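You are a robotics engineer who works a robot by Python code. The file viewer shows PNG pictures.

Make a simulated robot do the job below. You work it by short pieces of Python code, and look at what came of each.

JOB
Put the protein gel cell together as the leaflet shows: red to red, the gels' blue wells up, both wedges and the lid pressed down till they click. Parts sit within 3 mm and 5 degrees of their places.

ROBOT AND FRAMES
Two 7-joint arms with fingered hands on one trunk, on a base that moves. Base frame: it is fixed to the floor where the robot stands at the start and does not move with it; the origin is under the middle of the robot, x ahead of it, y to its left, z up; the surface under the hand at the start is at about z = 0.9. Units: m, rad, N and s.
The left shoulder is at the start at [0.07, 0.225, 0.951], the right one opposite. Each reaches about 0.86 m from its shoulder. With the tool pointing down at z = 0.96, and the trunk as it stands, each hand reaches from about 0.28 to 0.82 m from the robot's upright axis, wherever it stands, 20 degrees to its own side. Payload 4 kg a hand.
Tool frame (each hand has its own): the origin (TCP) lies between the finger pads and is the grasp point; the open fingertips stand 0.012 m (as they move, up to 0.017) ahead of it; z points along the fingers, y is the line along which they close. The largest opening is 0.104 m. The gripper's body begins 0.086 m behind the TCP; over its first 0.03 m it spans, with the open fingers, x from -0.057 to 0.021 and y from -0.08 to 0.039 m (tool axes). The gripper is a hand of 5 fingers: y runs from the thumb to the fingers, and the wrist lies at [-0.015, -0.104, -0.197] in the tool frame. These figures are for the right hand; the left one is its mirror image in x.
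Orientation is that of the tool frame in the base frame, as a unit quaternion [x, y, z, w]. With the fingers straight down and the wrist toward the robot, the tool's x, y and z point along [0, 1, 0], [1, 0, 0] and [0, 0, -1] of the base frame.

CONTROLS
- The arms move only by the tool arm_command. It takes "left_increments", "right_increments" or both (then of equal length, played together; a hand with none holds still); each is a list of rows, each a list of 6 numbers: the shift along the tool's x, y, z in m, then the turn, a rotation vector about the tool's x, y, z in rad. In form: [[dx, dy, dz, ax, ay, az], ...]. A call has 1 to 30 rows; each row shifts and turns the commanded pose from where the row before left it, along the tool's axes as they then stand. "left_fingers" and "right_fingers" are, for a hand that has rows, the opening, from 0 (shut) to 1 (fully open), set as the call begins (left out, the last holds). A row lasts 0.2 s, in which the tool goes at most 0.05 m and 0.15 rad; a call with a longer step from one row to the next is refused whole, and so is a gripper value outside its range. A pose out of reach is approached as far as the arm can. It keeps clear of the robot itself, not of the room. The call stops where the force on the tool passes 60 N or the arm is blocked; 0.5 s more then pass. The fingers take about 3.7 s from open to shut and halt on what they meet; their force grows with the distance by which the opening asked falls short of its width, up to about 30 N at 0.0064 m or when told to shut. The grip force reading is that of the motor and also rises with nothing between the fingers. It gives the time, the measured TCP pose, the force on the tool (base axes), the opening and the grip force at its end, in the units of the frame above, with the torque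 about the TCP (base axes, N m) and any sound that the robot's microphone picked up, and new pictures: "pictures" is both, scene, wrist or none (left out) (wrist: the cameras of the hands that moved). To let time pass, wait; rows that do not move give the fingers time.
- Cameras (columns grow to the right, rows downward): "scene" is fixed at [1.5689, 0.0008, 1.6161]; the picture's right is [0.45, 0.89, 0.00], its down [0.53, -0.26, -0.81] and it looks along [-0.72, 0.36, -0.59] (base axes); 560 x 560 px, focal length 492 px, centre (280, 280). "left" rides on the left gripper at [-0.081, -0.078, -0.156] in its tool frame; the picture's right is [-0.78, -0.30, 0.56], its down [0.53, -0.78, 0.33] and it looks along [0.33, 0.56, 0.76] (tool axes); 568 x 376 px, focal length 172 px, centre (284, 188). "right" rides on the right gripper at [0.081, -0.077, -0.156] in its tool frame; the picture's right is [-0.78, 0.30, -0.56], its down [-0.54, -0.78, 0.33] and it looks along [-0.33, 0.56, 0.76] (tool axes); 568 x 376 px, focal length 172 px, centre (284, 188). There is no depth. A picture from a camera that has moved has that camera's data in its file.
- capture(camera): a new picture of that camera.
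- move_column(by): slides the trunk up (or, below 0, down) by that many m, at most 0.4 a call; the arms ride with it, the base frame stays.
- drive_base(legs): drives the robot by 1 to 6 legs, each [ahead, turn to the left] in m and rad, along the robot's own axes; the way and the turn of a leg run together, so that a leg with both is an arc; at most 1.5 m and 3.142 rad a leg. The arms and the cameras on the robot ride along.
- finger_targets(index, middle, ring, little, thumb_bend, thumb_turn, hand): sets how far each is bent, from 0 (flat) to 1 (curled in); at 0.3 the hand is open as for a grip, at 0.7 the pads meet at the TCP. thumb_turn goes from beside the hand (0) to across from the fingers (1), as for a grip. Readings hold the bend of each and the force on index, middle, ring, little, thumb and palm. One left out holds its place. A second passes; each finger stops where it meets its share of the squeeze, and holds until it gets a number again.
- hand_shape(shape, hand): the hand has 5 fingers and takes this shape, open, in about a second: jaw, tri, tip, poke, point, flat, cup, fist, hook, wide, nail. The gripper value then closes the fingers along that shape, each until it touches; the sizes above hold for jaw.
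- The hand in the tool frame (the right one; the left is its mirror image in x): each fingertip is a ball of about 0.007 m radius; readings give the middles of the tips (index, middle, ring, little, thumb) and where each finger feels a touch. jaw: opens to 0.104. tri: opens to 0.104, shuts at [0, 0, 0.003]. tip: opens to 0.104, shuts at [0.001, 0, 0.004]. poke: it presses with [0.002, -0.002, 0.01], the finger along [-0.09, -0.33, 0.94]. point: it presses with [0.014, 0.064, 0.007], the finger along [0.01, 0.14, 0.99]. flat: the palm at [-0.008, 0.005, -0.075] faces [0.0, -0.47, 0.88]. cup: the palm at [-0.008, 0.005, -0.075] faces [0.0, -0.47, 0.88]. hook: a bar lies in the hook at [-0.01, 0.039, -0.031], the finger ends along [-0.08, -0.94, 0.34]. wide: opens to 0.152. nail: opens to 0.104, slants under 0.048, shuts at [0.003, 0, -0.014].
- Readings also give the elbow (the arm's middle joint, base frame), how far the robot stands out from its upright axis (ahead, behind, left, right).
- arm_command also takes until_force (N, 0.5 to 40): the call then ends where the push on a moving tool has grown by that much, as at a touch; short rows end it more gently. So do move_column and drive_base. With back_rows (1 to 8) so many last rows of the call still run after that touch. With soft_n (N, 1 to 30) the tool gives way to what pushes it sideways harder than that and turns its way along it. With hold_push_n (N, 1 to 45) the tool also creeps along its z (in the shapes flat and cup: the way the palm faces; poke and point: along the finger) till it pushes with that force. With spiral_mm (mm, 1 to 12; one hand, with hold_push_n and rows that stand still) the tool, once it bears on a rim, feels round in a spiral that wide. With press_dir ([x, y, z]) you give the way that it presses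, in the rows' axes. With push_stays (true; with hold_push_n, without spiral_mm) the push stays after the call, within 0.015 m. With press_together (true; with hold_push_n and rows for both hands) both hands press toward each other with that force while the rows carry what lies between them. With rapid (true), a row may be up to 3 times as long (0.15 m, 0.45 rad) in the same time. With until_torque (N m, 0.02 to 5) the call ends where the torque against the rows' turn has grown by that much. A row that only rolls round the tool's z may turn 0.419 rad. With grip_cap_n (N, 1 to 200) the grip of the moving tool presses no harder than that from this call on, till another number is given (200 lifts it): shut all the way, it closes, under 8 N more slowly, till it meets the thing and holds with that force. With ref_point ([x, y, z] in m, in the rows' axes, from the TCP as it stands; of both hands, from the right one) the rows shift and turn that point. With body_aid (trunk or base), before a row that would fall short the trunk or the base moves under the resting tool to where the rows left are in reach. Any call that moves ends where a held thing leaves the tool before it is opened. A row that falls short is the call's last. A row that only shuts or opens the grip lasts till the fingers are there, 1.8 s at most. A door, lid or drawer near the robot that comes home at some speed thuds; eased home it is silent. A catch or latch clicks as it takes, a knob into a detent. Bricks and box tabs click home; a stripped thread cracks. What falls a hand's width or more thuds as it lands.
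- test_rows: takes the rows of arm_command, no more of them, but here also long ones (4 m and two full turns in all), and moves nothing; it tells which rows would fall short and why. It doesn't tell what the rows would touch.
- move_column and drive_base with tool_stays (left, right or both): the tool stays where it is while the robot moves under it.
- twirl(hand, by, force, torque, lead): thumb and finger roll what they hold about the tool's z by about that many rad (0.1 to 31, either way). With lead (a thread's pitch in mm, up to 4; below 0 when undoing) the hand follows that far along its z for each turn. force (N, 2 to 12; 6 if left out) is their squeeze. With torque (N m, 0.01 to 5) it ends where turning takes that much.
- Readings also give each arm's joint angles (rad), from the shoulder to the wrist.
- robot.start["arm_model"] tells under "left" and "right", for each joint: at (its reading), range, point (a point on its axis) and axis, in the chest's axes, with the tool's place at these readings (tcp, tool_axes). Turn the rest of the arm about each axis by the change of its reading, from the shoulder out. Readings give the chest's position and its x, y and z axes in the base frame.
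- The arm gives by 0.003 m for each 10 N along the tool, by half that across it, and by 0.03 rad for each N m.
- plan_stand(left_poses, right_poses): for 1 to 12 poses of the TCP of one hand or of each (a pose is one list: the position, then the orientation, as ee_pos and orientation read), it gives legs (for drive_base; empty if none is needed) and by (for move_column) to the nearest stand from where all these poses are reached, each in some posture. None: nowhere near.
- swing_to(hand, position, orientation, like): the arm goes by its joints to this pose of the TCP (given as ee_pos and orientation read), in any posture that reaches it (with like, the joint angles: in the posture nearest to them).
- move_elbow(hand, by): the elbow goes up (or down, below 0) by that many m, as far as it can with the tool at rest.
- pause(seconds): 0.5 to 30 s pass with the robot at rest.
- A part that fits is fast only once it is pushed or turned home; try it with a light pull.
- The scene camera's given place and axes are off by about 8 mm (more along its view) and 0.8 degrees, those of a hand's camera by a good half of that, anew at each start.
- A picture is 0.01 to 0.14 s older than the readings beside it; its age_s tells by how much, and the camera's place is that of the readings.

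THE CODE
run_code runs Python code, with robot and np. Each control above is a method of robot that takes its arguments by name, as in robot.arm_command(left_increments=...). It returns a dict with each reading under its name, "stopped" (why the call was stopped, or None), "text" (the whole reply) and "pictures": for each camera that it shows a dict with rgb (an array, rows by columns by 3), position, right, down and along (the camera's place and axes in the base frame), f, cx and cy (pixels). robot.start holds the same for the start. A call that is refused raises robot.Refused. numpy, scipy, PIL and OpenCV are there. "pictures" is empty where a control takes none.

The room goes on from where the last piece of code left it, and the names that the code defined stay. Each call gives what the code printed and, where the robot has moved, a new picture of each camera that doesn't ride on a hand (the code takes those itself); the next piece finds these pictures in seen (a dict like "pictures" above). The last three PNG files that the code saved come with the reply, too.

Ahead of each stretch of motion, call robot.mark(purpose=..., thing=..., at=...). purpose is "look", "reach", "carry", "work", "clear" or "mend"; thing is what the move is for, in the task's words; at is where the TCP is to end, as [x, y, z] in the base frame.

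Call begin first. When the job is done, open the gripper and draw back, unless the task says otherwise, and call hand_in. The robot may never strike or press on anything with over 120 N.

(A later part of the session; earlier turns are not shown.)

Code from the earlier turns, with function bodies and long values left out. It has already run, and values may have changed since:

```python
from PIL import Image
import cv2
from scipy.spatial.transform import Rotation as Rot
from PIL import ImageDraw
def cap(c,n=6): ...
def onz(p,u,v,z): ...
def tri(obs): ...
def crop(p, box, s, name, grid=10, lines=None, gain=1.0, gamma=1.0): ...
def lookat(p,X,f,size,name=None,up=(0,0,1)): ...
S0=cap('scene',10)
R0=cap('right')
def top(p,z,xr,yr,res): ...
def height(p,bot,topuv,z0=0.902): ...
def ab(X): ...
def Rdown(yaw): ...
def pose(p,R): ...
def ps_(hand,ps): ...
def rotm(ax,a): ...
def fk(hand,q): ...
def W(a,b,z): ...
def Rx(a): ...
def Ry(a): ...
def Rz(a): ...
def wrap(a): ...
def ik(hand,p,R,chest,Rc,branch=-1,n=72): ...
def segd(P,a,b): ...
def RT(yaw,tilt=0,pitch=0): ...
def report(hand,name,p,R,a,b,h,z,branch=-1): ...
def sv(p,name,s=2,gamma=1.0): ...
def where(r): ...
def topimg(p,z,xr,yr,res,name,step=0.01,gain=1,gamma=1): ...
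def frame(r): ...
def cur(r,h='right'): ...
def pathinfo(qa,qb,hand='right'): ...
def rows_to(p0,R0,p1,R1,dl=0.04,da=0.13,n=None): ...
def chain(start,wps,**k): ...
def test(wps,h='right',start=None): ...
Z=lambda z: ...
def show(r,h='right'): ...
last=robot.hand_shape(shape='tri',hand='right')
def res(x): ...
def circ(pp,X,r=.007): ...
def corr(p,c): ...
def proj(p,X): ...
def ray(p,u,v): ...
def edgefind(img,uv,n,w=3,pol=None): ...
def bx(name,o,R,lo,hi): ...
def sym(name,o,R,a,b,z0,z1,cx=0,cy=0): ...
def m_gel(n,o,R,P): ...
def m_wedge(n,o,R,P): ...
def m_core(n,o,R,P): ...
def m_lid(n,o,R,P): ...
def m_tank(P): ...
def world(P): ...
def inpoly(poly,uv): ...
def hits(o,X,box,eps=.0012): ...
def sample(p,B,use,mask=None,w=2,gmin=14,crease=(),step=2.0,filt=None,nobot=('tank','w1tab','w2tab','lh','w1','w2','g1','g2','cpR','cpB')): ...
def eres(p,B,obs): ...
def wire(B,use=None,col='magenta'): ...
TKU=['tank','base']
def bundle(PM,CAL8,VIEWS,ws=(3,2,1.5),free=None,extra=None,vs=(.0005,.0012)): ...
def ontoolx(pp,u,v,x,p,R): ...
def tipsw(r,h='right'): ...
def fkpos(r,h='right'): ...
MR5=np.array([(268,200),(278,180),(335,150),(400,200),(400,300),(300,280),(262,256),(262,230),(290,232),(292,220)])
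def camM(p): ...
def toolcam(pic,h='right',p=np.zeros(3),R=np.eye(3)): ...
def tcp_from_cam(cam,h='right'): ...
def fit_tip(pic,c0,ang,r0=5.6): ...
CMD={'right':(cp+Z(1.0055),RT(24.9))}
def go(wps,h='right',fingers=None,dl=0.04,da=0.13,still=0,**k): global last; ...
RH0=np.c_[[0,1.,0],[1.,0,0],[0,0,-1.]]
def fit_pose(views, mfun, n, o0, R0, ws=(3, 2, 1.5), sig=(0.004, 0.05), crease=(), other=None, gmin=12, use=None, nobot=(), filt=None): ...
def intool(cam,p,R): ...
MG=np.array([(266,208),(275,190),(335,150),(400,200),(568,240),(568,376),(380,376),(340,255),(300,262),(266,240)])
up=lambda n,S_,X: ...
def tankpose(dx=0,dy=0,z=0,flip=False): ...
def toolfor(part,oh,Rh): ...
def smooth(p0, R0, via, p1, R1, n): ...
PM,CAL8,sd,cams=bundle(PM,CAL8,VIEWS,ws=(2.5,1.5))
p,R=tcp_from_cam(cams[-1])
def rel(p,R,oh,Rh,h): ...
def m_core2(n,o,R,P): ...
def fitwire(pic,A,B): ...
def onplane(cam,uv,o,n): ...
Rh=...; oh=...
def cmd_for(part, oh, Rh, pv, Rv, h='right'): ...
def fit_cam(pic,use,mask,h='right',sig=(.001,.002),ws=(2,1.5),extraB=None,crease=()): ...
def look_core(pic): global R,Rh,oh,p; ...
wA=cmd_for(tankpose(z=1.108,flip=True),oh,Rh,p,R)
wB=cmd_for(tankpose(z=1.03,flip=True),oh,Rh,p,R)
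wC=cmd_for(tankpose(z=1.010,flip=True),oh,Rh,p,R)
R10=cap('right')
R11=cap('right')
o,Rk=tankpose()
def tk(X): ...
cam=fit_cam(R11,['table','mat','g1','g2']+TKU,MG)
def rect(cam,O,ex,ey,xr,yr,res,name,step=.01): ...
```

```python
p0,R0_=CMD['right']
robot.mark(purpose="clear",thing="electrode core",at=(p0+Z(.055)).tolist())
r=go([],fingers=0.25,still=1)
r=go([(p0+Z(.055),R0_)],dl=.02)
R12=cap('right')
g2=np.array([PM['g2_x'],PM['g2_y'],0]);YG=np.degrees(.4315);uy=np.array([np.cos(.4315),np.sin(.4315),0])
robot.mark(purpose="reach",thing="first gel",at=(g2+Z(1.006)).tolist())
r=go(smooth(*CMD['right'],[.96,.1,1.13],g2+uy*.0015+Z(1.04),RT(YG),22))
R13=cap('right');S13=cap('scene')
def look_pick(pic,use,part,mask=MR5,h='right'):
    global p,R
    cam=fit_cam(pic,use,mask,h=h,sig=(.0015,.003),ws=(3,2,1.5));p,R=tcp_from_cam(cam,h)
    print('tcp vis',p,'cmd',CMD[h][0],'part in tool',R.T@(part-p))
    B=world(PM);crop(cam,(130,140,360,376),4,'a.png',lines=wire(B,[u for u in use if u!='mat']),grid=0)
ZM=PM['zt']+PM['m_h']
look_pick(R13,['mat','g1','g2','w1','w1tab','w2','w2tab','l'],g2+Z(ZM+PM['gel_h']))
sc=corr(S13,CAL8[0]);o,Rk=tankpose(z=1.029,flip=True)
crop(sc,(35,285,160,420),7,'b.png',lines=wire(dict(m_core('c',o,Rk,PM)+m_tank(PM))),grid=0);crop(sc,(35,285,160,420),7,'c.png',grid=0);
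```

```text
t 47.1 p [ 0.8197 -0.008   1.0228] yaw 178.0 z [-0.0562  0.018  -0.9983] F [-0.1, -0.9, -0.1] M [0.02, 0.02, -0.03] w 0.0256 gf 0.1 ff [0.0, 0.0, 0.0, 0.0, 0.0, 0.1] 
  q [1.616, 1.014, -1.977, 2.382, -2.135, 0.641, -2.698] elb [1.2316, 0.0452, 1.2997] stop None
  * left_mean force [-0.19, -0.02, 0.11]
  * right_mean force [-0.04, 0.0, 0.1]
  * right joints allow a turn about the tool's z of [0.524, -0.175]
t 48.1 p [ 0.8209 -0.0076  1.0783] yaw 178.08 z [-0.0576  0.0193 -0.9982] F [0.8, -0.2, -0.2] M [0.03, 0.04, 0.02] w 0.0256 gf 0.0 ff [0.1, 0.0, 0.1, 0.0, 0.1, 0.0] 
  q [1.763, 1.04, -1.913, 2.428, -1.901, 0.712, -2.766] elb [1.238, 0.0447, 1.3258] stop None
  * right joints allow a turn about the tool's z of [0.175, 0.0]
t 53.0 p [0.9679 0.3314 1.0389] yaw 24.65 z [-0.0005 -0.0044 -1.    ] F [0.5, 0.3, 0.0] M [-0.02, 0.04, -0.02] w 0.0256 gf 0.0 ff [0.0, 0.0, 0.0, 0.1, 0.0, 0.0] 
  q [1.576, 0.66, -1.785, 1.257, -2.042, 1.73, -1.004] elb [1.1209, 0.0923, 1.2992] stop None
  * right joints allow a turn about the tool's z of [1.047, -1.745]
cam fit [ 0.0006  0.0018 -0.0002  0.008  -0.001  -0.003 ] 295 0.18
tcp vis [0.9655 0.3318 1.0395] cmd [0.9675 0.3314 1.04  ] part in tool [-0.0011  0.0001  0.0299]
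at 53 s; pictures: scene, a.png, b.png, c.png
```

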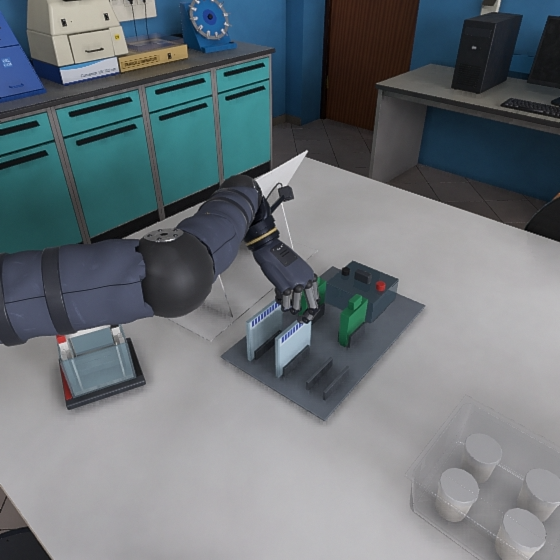

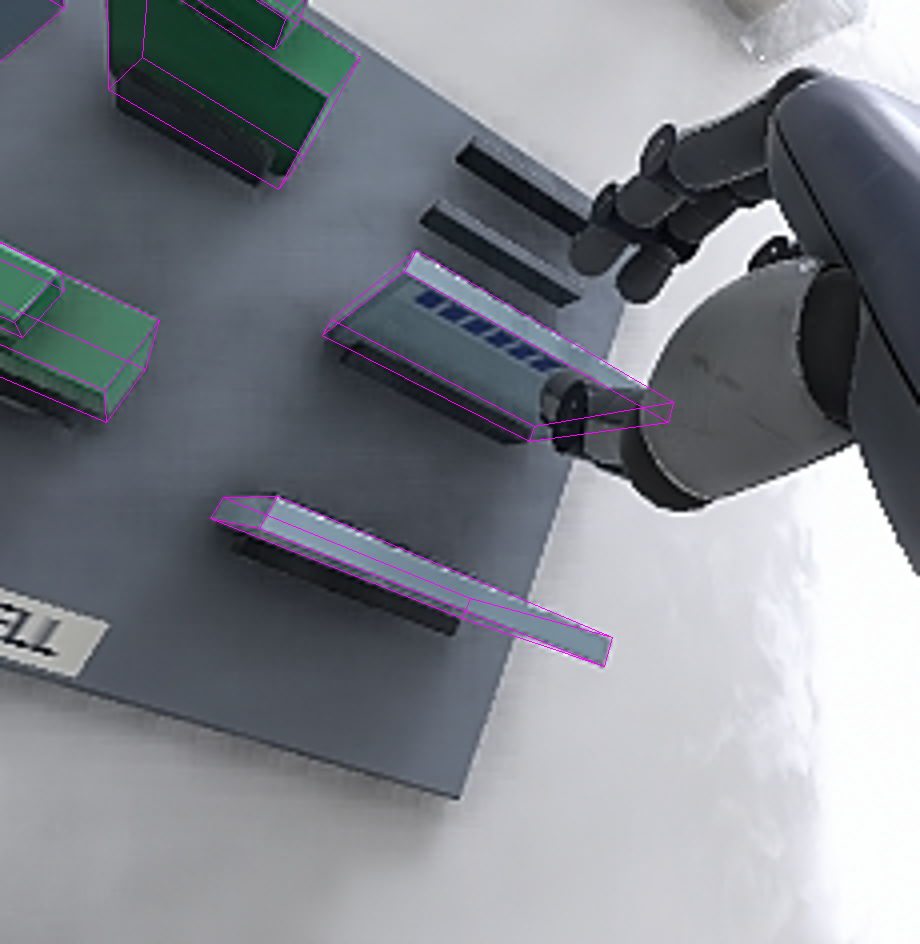

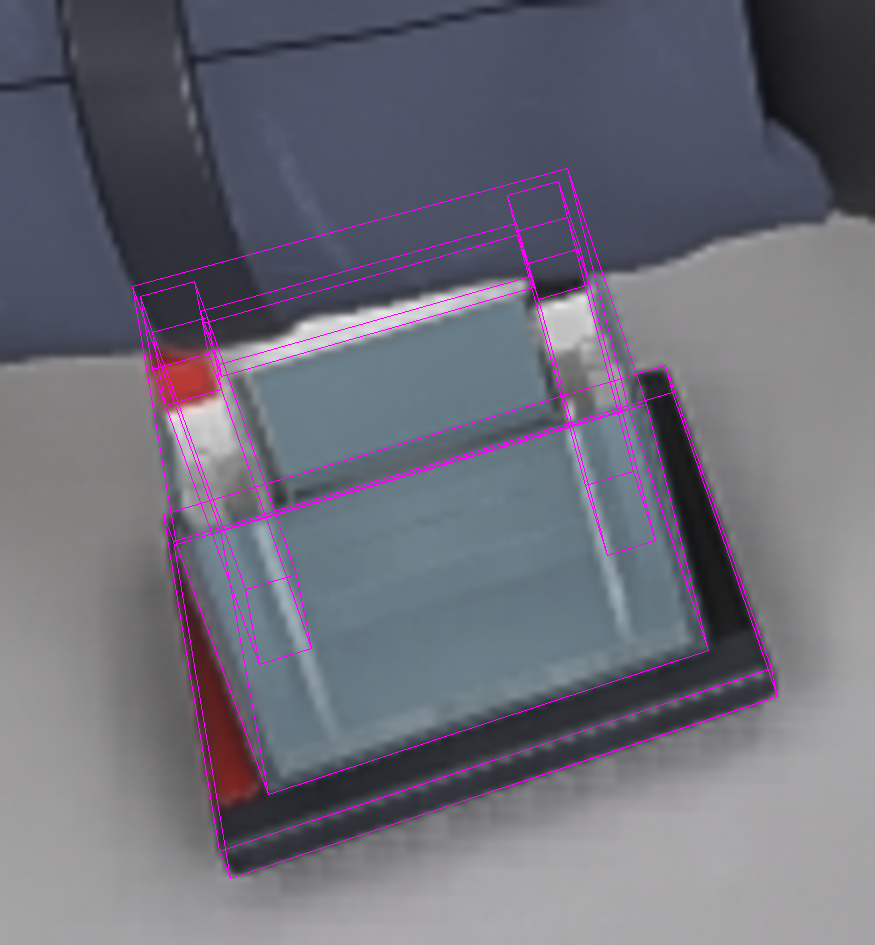

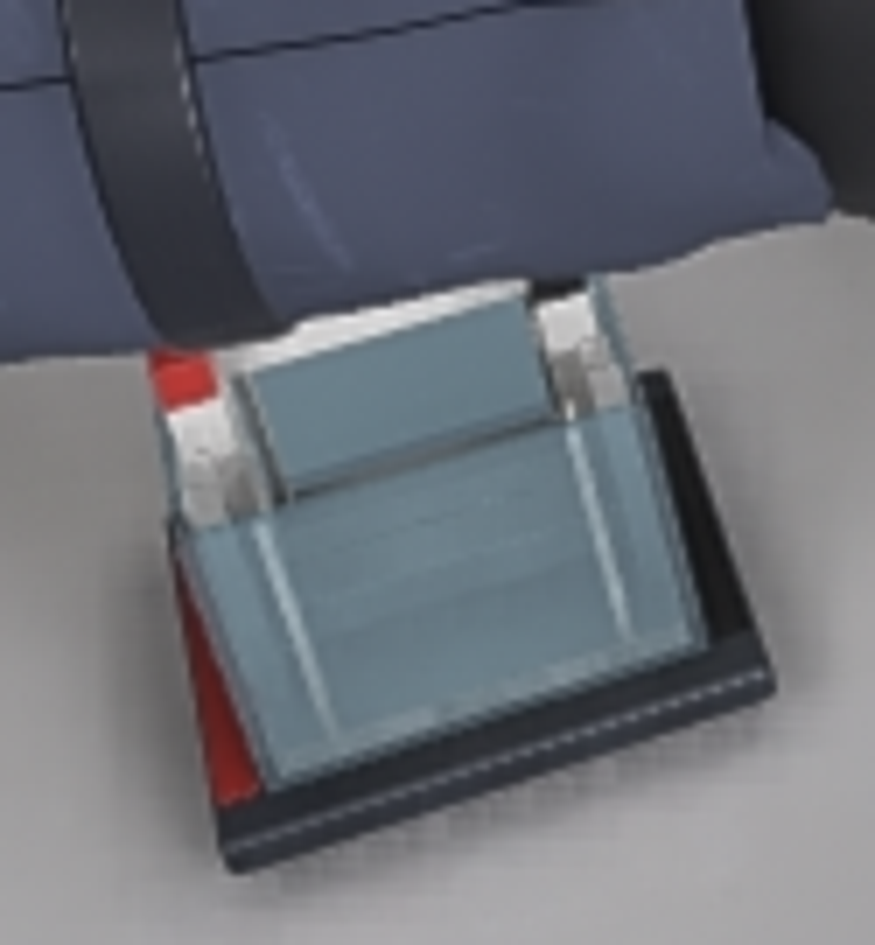

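```python
def grasp_cmd(part,want,h='right'):
    # command that puts 'part' at 'want' in the tool frame, from the seen tool pose p,R
    return CMD[h][0]+(part-R@np.array(want)-p)
pg=grasp_cmd(g2+Z(ZM+PM['gel_h']),[.0005,-.001,-.004]);Rg=CMD['right'][1];print(pg)
r=go([(pg,Rg)],dl=.012,fingers=.2)
r=go([],fingers=0,still=1,grip_cap_n=15)
ff=r['right_finger forces']
if ff[4]>8 and ff[0]>2 and ff[1]>2:
    robot.mark(purpose="carry",thing="first gel",at=tankpose(.024,0,1.025)[0].tolist())
    r=go([(pg+Z(.025),Rg,dict(dl=.012)),(pg+Z(.14),Rg,dict(dl=.03))])
R14=cap('right');S14=cap('scene')
def handmask(cam_tool):
    # outline of the hand as seen by a camera given in the tool frame
    pts=np.array([[x,y,z] for x in(-.017,.017) for y in(-.022,.028) for z in(.011,-.02)]+[[x,y,z] for x in(-.055,.024) for y in(-.05,.05) for z in(-.025,-.15)])
    return cv2.convexHull(proj(cam_tool,pts).astype('float32'))[:,0]
p,R=tcp_from_cam(corr(R14,CAL8[1]));sc=intool(corr(S14,CAL8[0]),p,R);tc=toolcam(R14)
oh,Rh,Bh=fit_pose([(tc,MG),(sc,handmask(sc))],m_gel,'g',np.array([.0005,-.001,-.004]),RH0,crease=('g',),sig=(.002,.001,.001,.05,.05,.05),ws=(4,3,2,1.5))
crop(tc,(190,150,340,290),6,'a.png',lines=wire(Bh),grid=0);crop(R14,(190,150,340,290),6,'b.png',grid=0);crop(sc,(235,210,345,350),7,'c.png',lines=wire(Bh),grid=0);
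```

```text
[0.9694 0.3304 1.0061]
t 54.0 p [0.9681 0.3291 1.0059] yaw 24.75 z [ 0.004  -0.0049 -1.    ] F [0.9, -0.8, 0.1] M [0.01, 0.01, 0.0] w 0.0224 gf 0.1 ff [0.0, 0.1, 0.0, 0.0, 0.0, 0.1] 
  q [1.52, 0.649, -1.798, 1.239, -2.063, 1.679, -0.976] elb [1.1173, 0.0899, 1.2811] stop None
  * right joints allow a turn about the tool's z of [0.873, -1.745]
t 55.7 p [0.9683 0.3292 1.0064] yaw 24.75 z [ 0.004  -0.0049 -1.    ] F [0.4, -0.3, 0.4] M [0.01, -0.04, 0.05] w 0.0025 gf 15.3 ff [6.7, 7.1, 0.1, 0.0, 13.6, 0.0] 
  q [1.52, 0.649, -1.798, 1.239, -2.063, 1.679, -0.976] elb [1.1173, 0.0899, 1.2811] stop None
  * left_mean force [0.13, 0.07, -0.05]
  * right_mean force [0.16, 0.04, 0.26]
  * right_touch [[0.009, 0.0016, 0.0035], [-0.0101, 0.0015, 0.0036], None, None, [0.0001, -0.0046, 0.003]]
  * right joints allow a turn about the tool's z of [0.873, -1.745]
t 57.7 p [0.9699 0.3308 1.1451] yaw 24.75 z [ 0.004  -0.0049 -1.    ] F [0.3, -0.3, -0.9] M [-0.03, -0.01, -0.01] w 0.0019 gf 14.2 ff [6.3, 7.4, 0.1, 0.0, 13.8, 0.0] 
  q [1.789, 0.672, -1.808, 1.279, -1.941, 1.855, -1.091] elb [1.1282, 0.0868, 1.3502] stop None
  * right_touch [[0.008, 0.0022, 0.0035], [-0.0097, 0.0005, 0.0042], None, None, [-0.0003, -0.0049, 0.0031]]
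  * right joints allow a turn about the tool's z of [0.873, -1.745]
fit g o [ 0.0002 -0.0021 -0.0026] rot deg [0.67 2.29 0.51] sd [0.2 0.1 0.2] [0.16 0.2  0.15] [(72, np.float64(0.32)), (79, np.float64(0.27))]
at 58 s; pictures: scene, a.png, b.png, c.png
```

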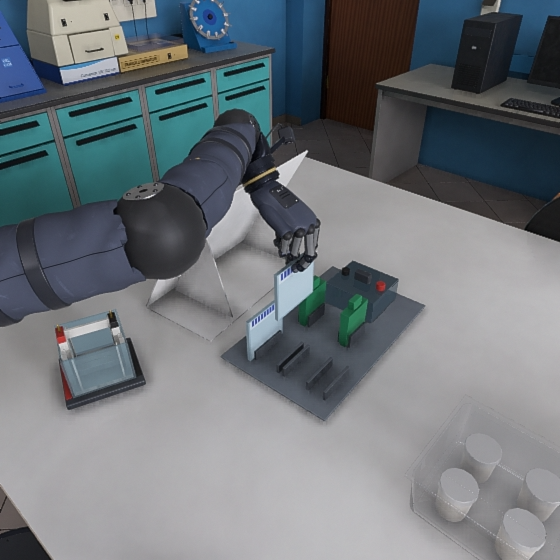

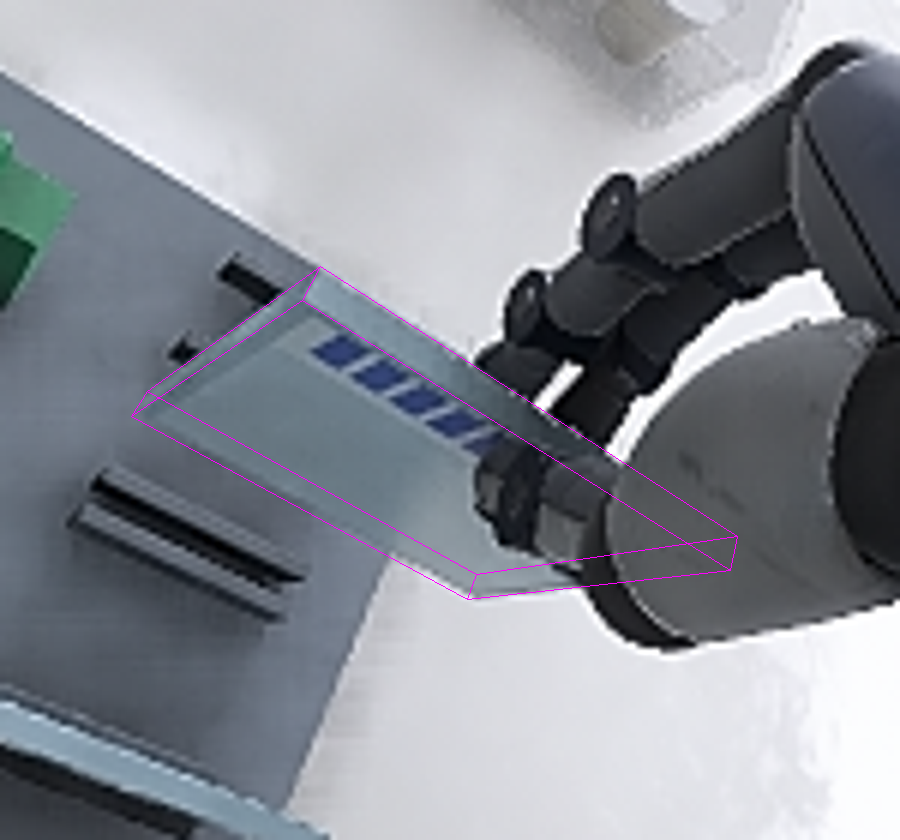

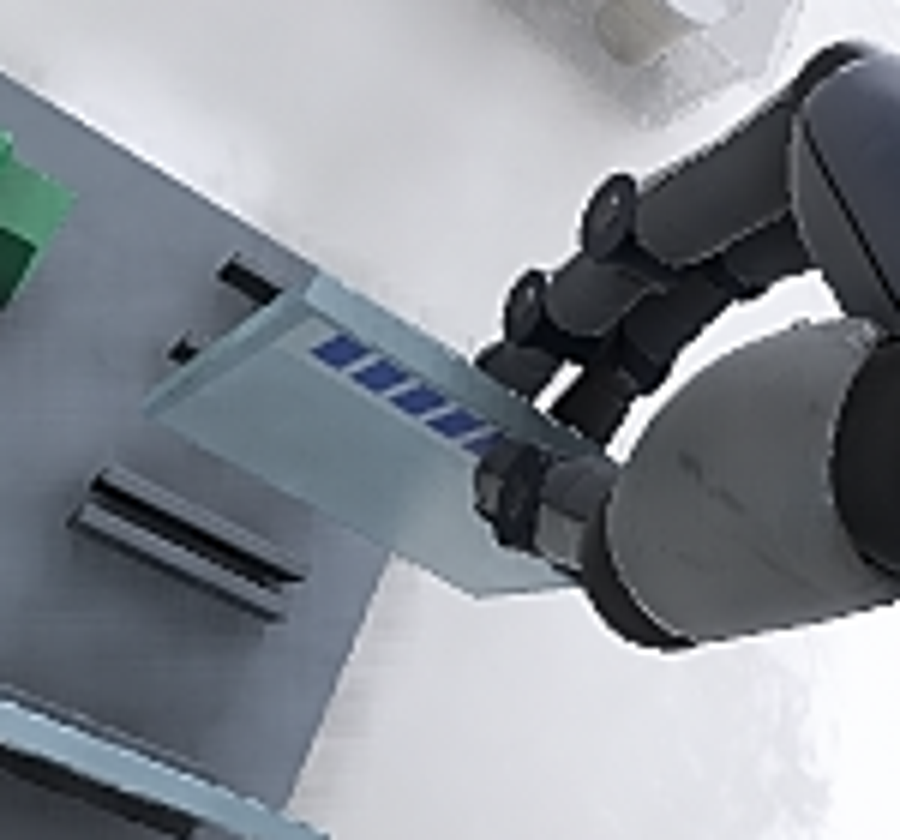

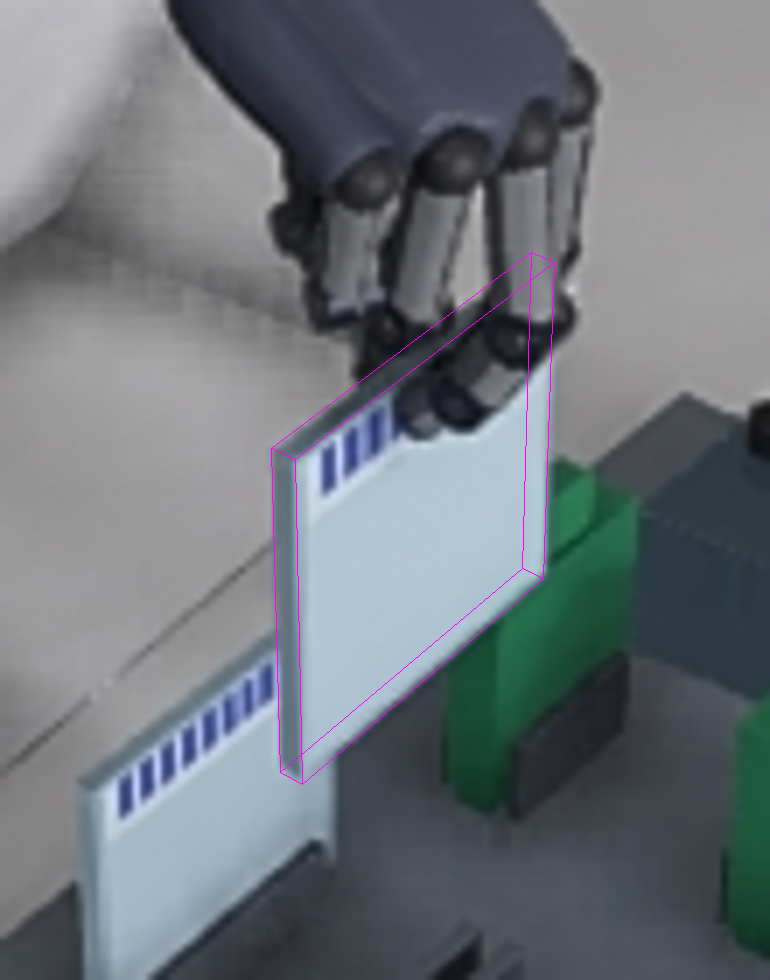

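```python
def m_gel2(n,o,R,P): return [sym(n,o,R,P['gel_t'],P['gel_w'],-.096,0)]
oh,Rh,Bh=fit_pose([(tc,MG),(sc,handmask(sc))],m_gel2,'g',np.array([.0005,-.0015,-.0035]),RH0,crease=('g',),sig=(.002,.001,.001,.05,.05,.05),ws=(4,3,2,1.5))
pT,RT_=toolfor(tankpose(.0245,0,1.136),oh,Rh);print(pT)
wps=smooth(*CMD['right'],[.97,0.12,1.15],pT,RT_,14)
t=robot.test_rows(right_increments=chain(CMD['right'],wps+[(pT-Z(.11),RT_)]))['text'];print(t)
CB=dict(m_core('c',*tankpose(z=1.029,flip=True),PM));KB=dict(m_tank(PM))
def look_held(mf,n,hh,other,h='right',smask=None,crease=None,usescene=True,ws=(3,2,1.5),sig=(.001,.001,.001,.05,.05,.05),mg=None,filt=None):
    global oh,Rh,p,R,HP,SP,cam
    mg=MG if mg is None else mg
    HP=cap(h);SP=cap('scene');tc=toolcam(HP,h);crease=crease or (n,)
    p,R=tcp_from_cam(corr(HP,CAL8[1 if h=='right' else 2]),h)
    ex=dict(other);ex.update(mf(n,p+R@oh,R@Rh,PM))
    cam=fit_cam(HP,['table']+TKU+['cR','cB'],mg,h=h,extraB=ex,sig=(.0015,.003),ws=(3,2,1.5))
    p,R=tcp_from_cam(cam,h);print('tcp vis',p,'cmd',CMD[h][0])
    ot={k:(R.T@(b[0]-p),R.T@b[1],b[2]) for k,b in {**other,**KB}.items()}
    sc=intool(corr(SP,CAL8[0]),p,R)
    o1,R1,_=fit_pose([(tc,mg)],mf,n,oh,Rh,crease=crease,sig=sig,ws=ws,other=ot,filt=filt);rel(p,R,o1,R1,hh)
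    if usescene:
        o1,R1,_=fit_pose([(tc,mg),(sc,[handmask(sc)]+(smask or []))],mf,n,o1,R1,crease=crease,sig=sig,ws=ws,other=ot,filt=filt);rel(p,R,o1,R1,hh)
    oh,Rh=o1,R1
    L=wire(dict(mf(n,p+R@oh,R@Rh,PM)))+wire(KB,col='cyan')
    bxs=(150,160,320,310) if h=='right' else (248,160,418,310)
    a=crop(cam,bxs,5,'a.png',lines=L,grid=0);b=crop(cam,bxs,5,'a.png',grid=0);Image.fromarray(np.hstack([a,b])).save('a.png')
    sc=corr(SP,CAL8[0]);a=crop(sc,(25,225,165,420),5,'b.png',lines=L,grid=0);b=crop(sc,(25,225,165,420),5,'b.png',grid=0);Image.fromarray(np.hstack([a,b])).save('b.png')
if t.startswith('every'):
    r=go(wps)
    look_held(m_gel2,'g',.1,CB)
```

```text
fit g o [ 0.     -0.0019 -0.0013] rot deg [0.37 2.01 1.  ] sd [0.2 0.1 0.2] [0.12 0.18 0.14] [(73, np.float64(0.16)), (77, np.float64(0.19))]
[ 0.8475 -0.0056  1.1347]
every row is in reach
right fingertips at the last pose, as now bent (base frame): [[0.855, 0.003, 1.02], [0.855, -0.015, 1.021], [0.844, -0.028, 1.09], [0.843, -0.04, 1.096], [0.839, -0.006, 1.021]]
t 61.0 p [ 0.8493 -0.0052  1.1341] yaw 0.33 z [ 0.0086 -0.0339 -0.9994] F [-0.3, -0.2, -0.5] M [-0.04, 0.05, 0.02] w 0.0024 gf 15.1 ff [6.8, 7.8, 0.0, 0.0, 14.6, 0.1] 
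  q [2.108, 0.29, -2.032, 1.988, -0.96, 1.749, 0.269] elb [1.0182, 0.0562, 1.4533] stop None
  * right_touch [[0.009, 0.0021, 0.004], [-0.0101, 0.0012, 0.0031], None, None, [0.0002, -0.0067, 0.0035]]
  * right joints allow a turn about the tool's z of [2.967, -1.571]
cam fit [-0.0022 -0.0013 -0.0009  0.0007  0.0036 -0.0019] 146 0.15
tcp vis [ 0.8472 -0.0031  1.135 ] cmd [ 0.8475 -0.0056  1.1347]
fit g o [-0.0001 -0.0022 -0.0013] rot deg [-0.75 -1.83  1.33] sd [0.2 0.4 0.8] [0.19 0.18 0.25] [(62, np.float64(0.11))]
in tank frame: top [0.0238 0.0023 1.1363] bottom [ 0.0255 -0.001   1.0364] yaw -1.11
fit g o [-0.0006 -0.0012  0.0009] rot deg [ 0.25 -0.21  0.3 ] sd [0.2 0.2 0.2] [0.18 0.18 0.22] [(65, np.float64(0.2)), (71, np.float64(0.21))]
in tank frame: top [0.0249 0.0017 1.1341] bottom [ 0.0261 -0.002   1.0342] yaw -1.41
at 61 s; pictures: scene, a.png, b.png
```

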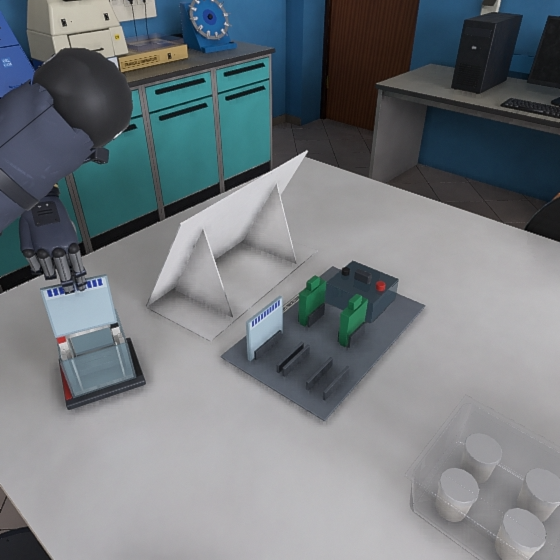

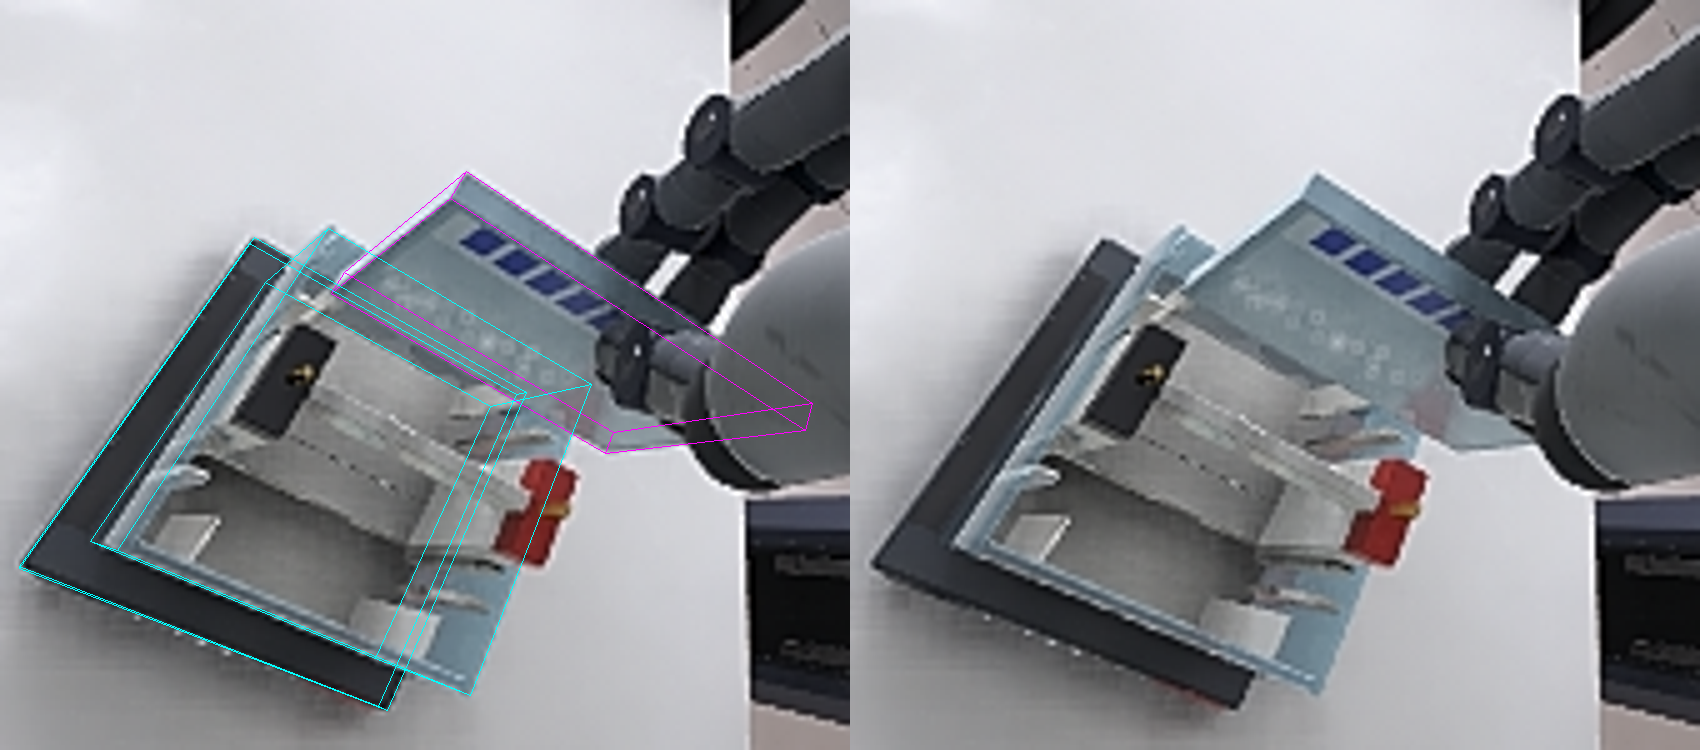

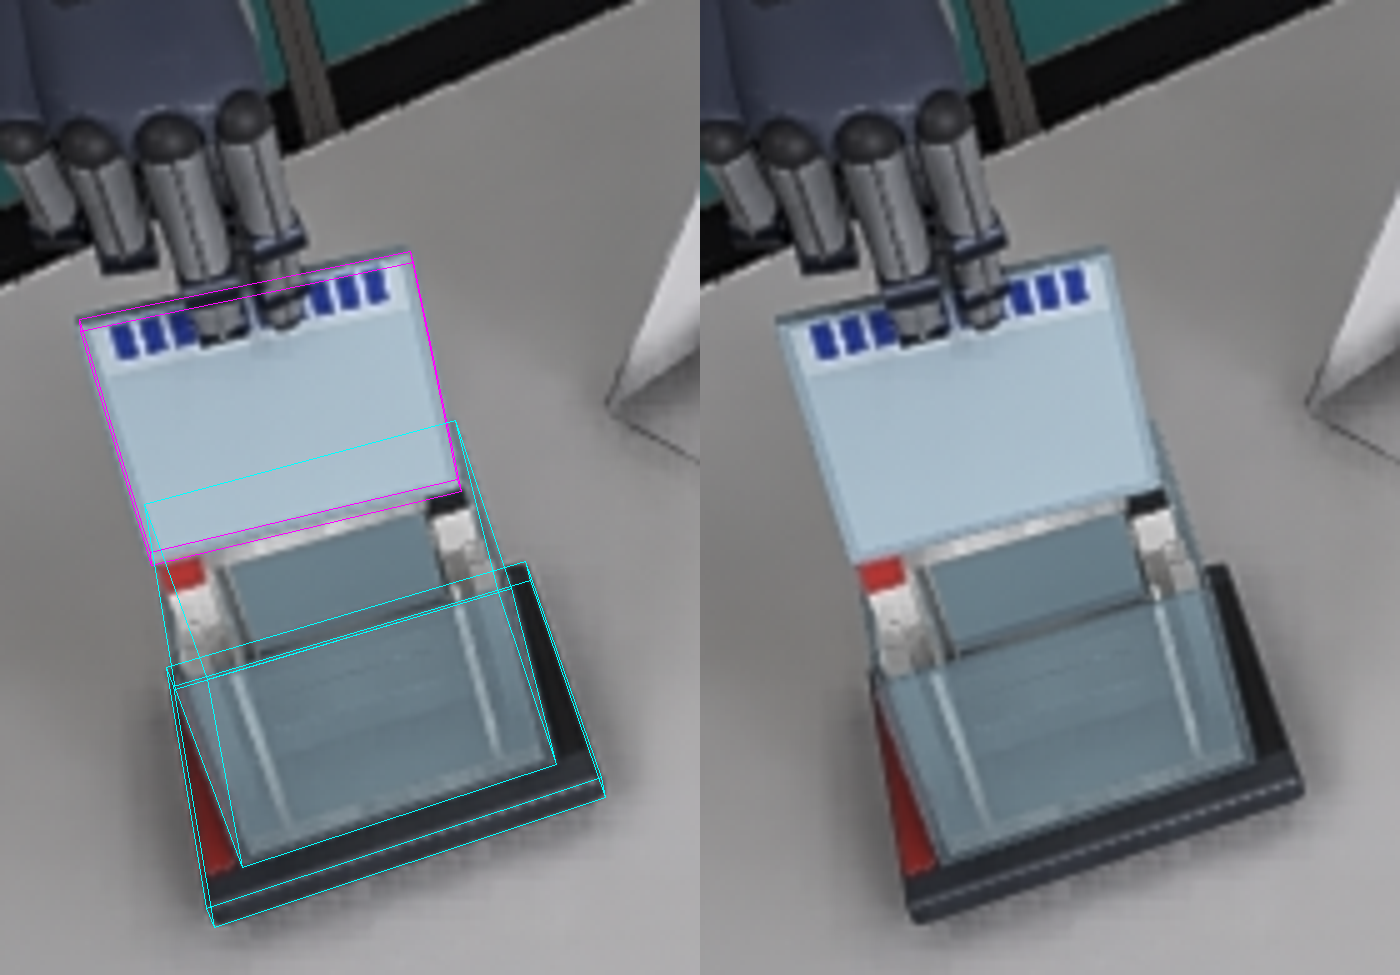

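```python
def m_gel2(n,o,R,P): return [sym(n,o,R,P['gel_t'],P['gel_w'],-.0975,0)]
tc=toolcam(HP);sc=intool(corr(SP,CAL8[0]),p,R)
oh,Rh,_=fit_pose([(tc,MG),(sc,handmask(sc))],m_gel2,'g',np.array([0,-.0024,-.003]),Rh,crease=(),sig=(.001,.001,.001,.05,.05,.05),ws=(1.5,1.2),filt=lambda n,S_,X:S_[:,2]>-.95);rel(p,R,oh,Rh,.1)
o,Rk=tankpose()
rect(cam,o-Rk[:,1]*.047,Rk[:,0],Z(1.),(-.06,.06),(.9,1.04),.00014,'a.png')
crop(sc,(25,255,135,360),9,'b.png',lines=wire(dict(m_gel2('g',oh,Rh,PM))),grid=0)
crop(tc,(200,180,305,270),10,'c.png',lines=wire(dict(m_gel2('g',oh,Rh,PM))),grid=0);
```

```text
fit g o [-0.0009 -0.0028 -0.0014] rot deg [-1.4   0.27  0.52] sd [0.2 0.4 0.3] [0.55 0.24 0.5 ] [(15, np.float64(0.09)), (47, np.float64(0.13))]
in tank frame: top [0.0233 0.0014 1.1364] bottom [ 0.027  -0.0018  1.0366] yaw -1.88
at 61 s; pictures: a.png, b.png, c.png
```

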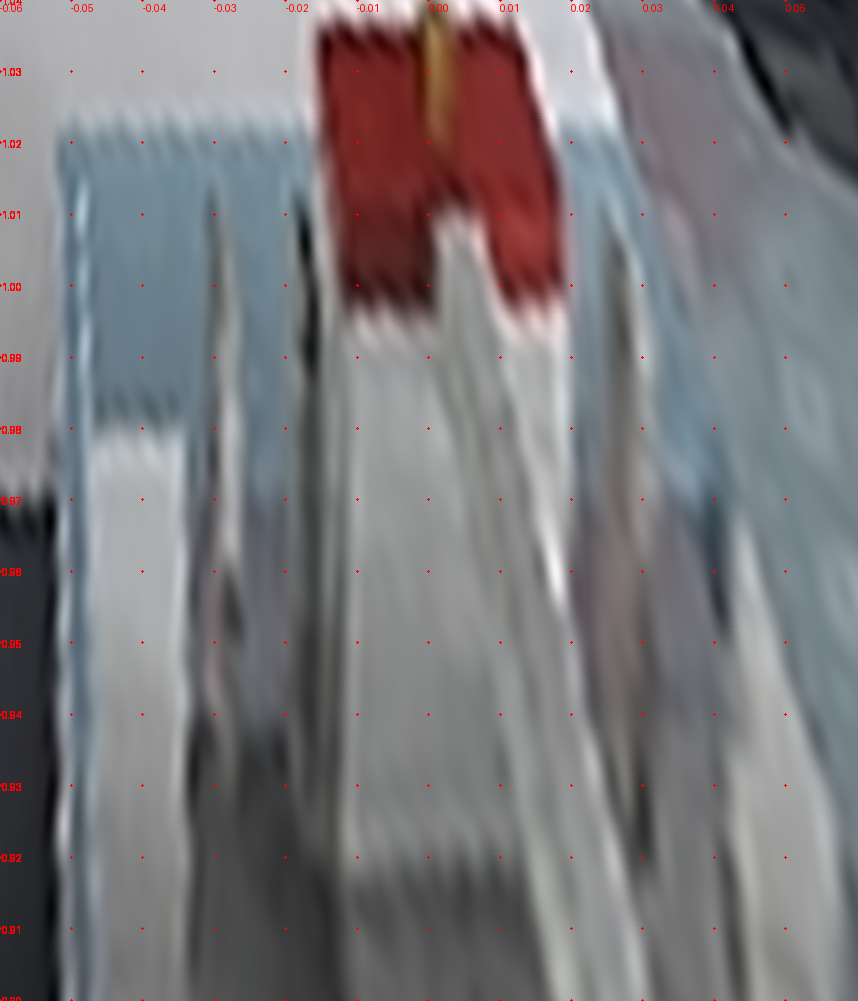

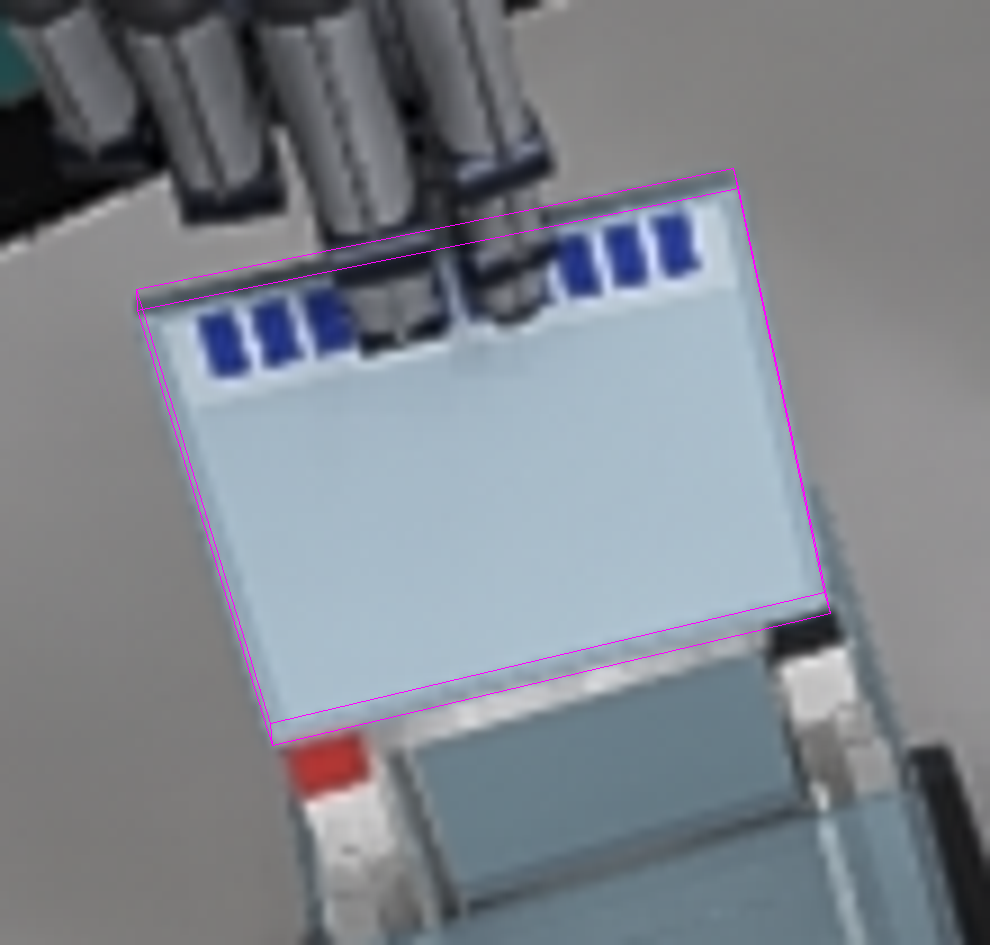

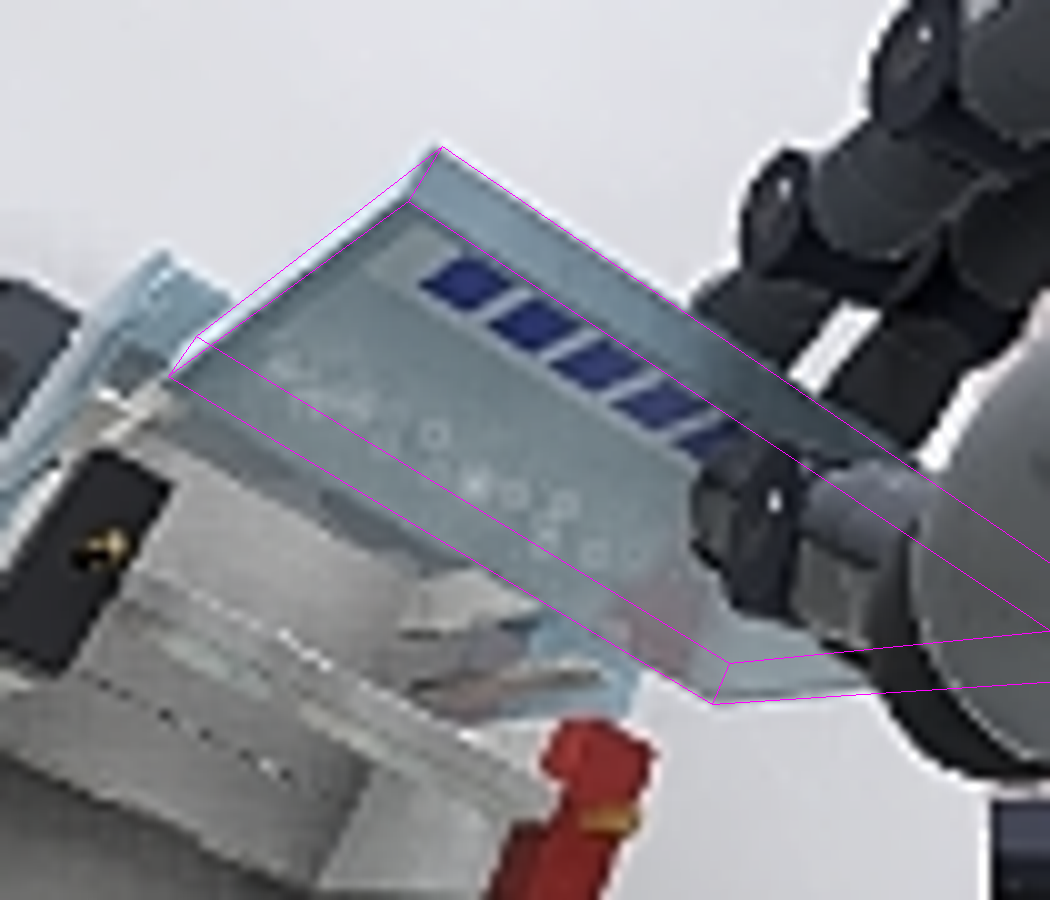

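```python
Rh=Rot.from_rotvec(np.radians([.4,0,-.2])).as_matrix()@Rh
r=go([cmd_for(tankpose(.0235,0,1.111),oh,Rh,p,R)],dl=.007,da=.03)
look_held(m_gel2,'g',.1,CB,ws=(2,1.2,1.2))
```

```text
t 62.3 p [ 0.848  -0.0076  1.1084] yaw 1.78 z [-0.0225 -0.0088 -0.9997] F [-0.2, 0.6, -0.6] M [0.01, -0.03, 0.01] w 0.0028 gf 15.0 ff [7.5, 7.5, 0.1, 0.0, 15.1, 0.0] 
  q [2.072, 0.284, -2.053, 2.033, -1.038, 1.681, 0.304] elb [1.012, 0.063, 1.4488] stop None
  * right_touch [[0.0079, 0.002, 0.0041], [-0.0105, 0.0007, 0.0027], None, None, [-0.0002, -0.0058, 0.0027]]
  * right joints allow a turn about the tool's z of [2.793, -1.396]
cam fit [-0.001  -0.0022 -0.0011 -0.0011  0.0044 -0.0036] 163 0.2
tcp vis [ 0.8473 -0.0044  1.1095] cmd [ 0.8476 -0.0069  1.1092]
fit g o [-0.0002 -0.0025 -0.0015] rot deg [ 0.33 -0.01 -0.39] sd [0.2 0.4 0.8] [0.18 0.2  0.25] [(67, np.float64(0.09))]
in tank frame: top [0.0237 0.0007 1.1111] bottom [ 0.0228 -0.      1.0111] yaw 0.17
fit g o [-0.0004 -0.0026 -0.0018] rot deg [-0.13 -0.03  0.02] sd [0.2 0.2 0.2] [0.17 0.19 0.21] [(66, np.float64(0.16)), (70, np.float64(0.26))]
in tank frame: top [0.0237 0.0006 1.1113] bottom [ 0.023  -0.0002  1.0113] yaw 0.15
at 62 s; pictures: scene, a.png, b.png
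```

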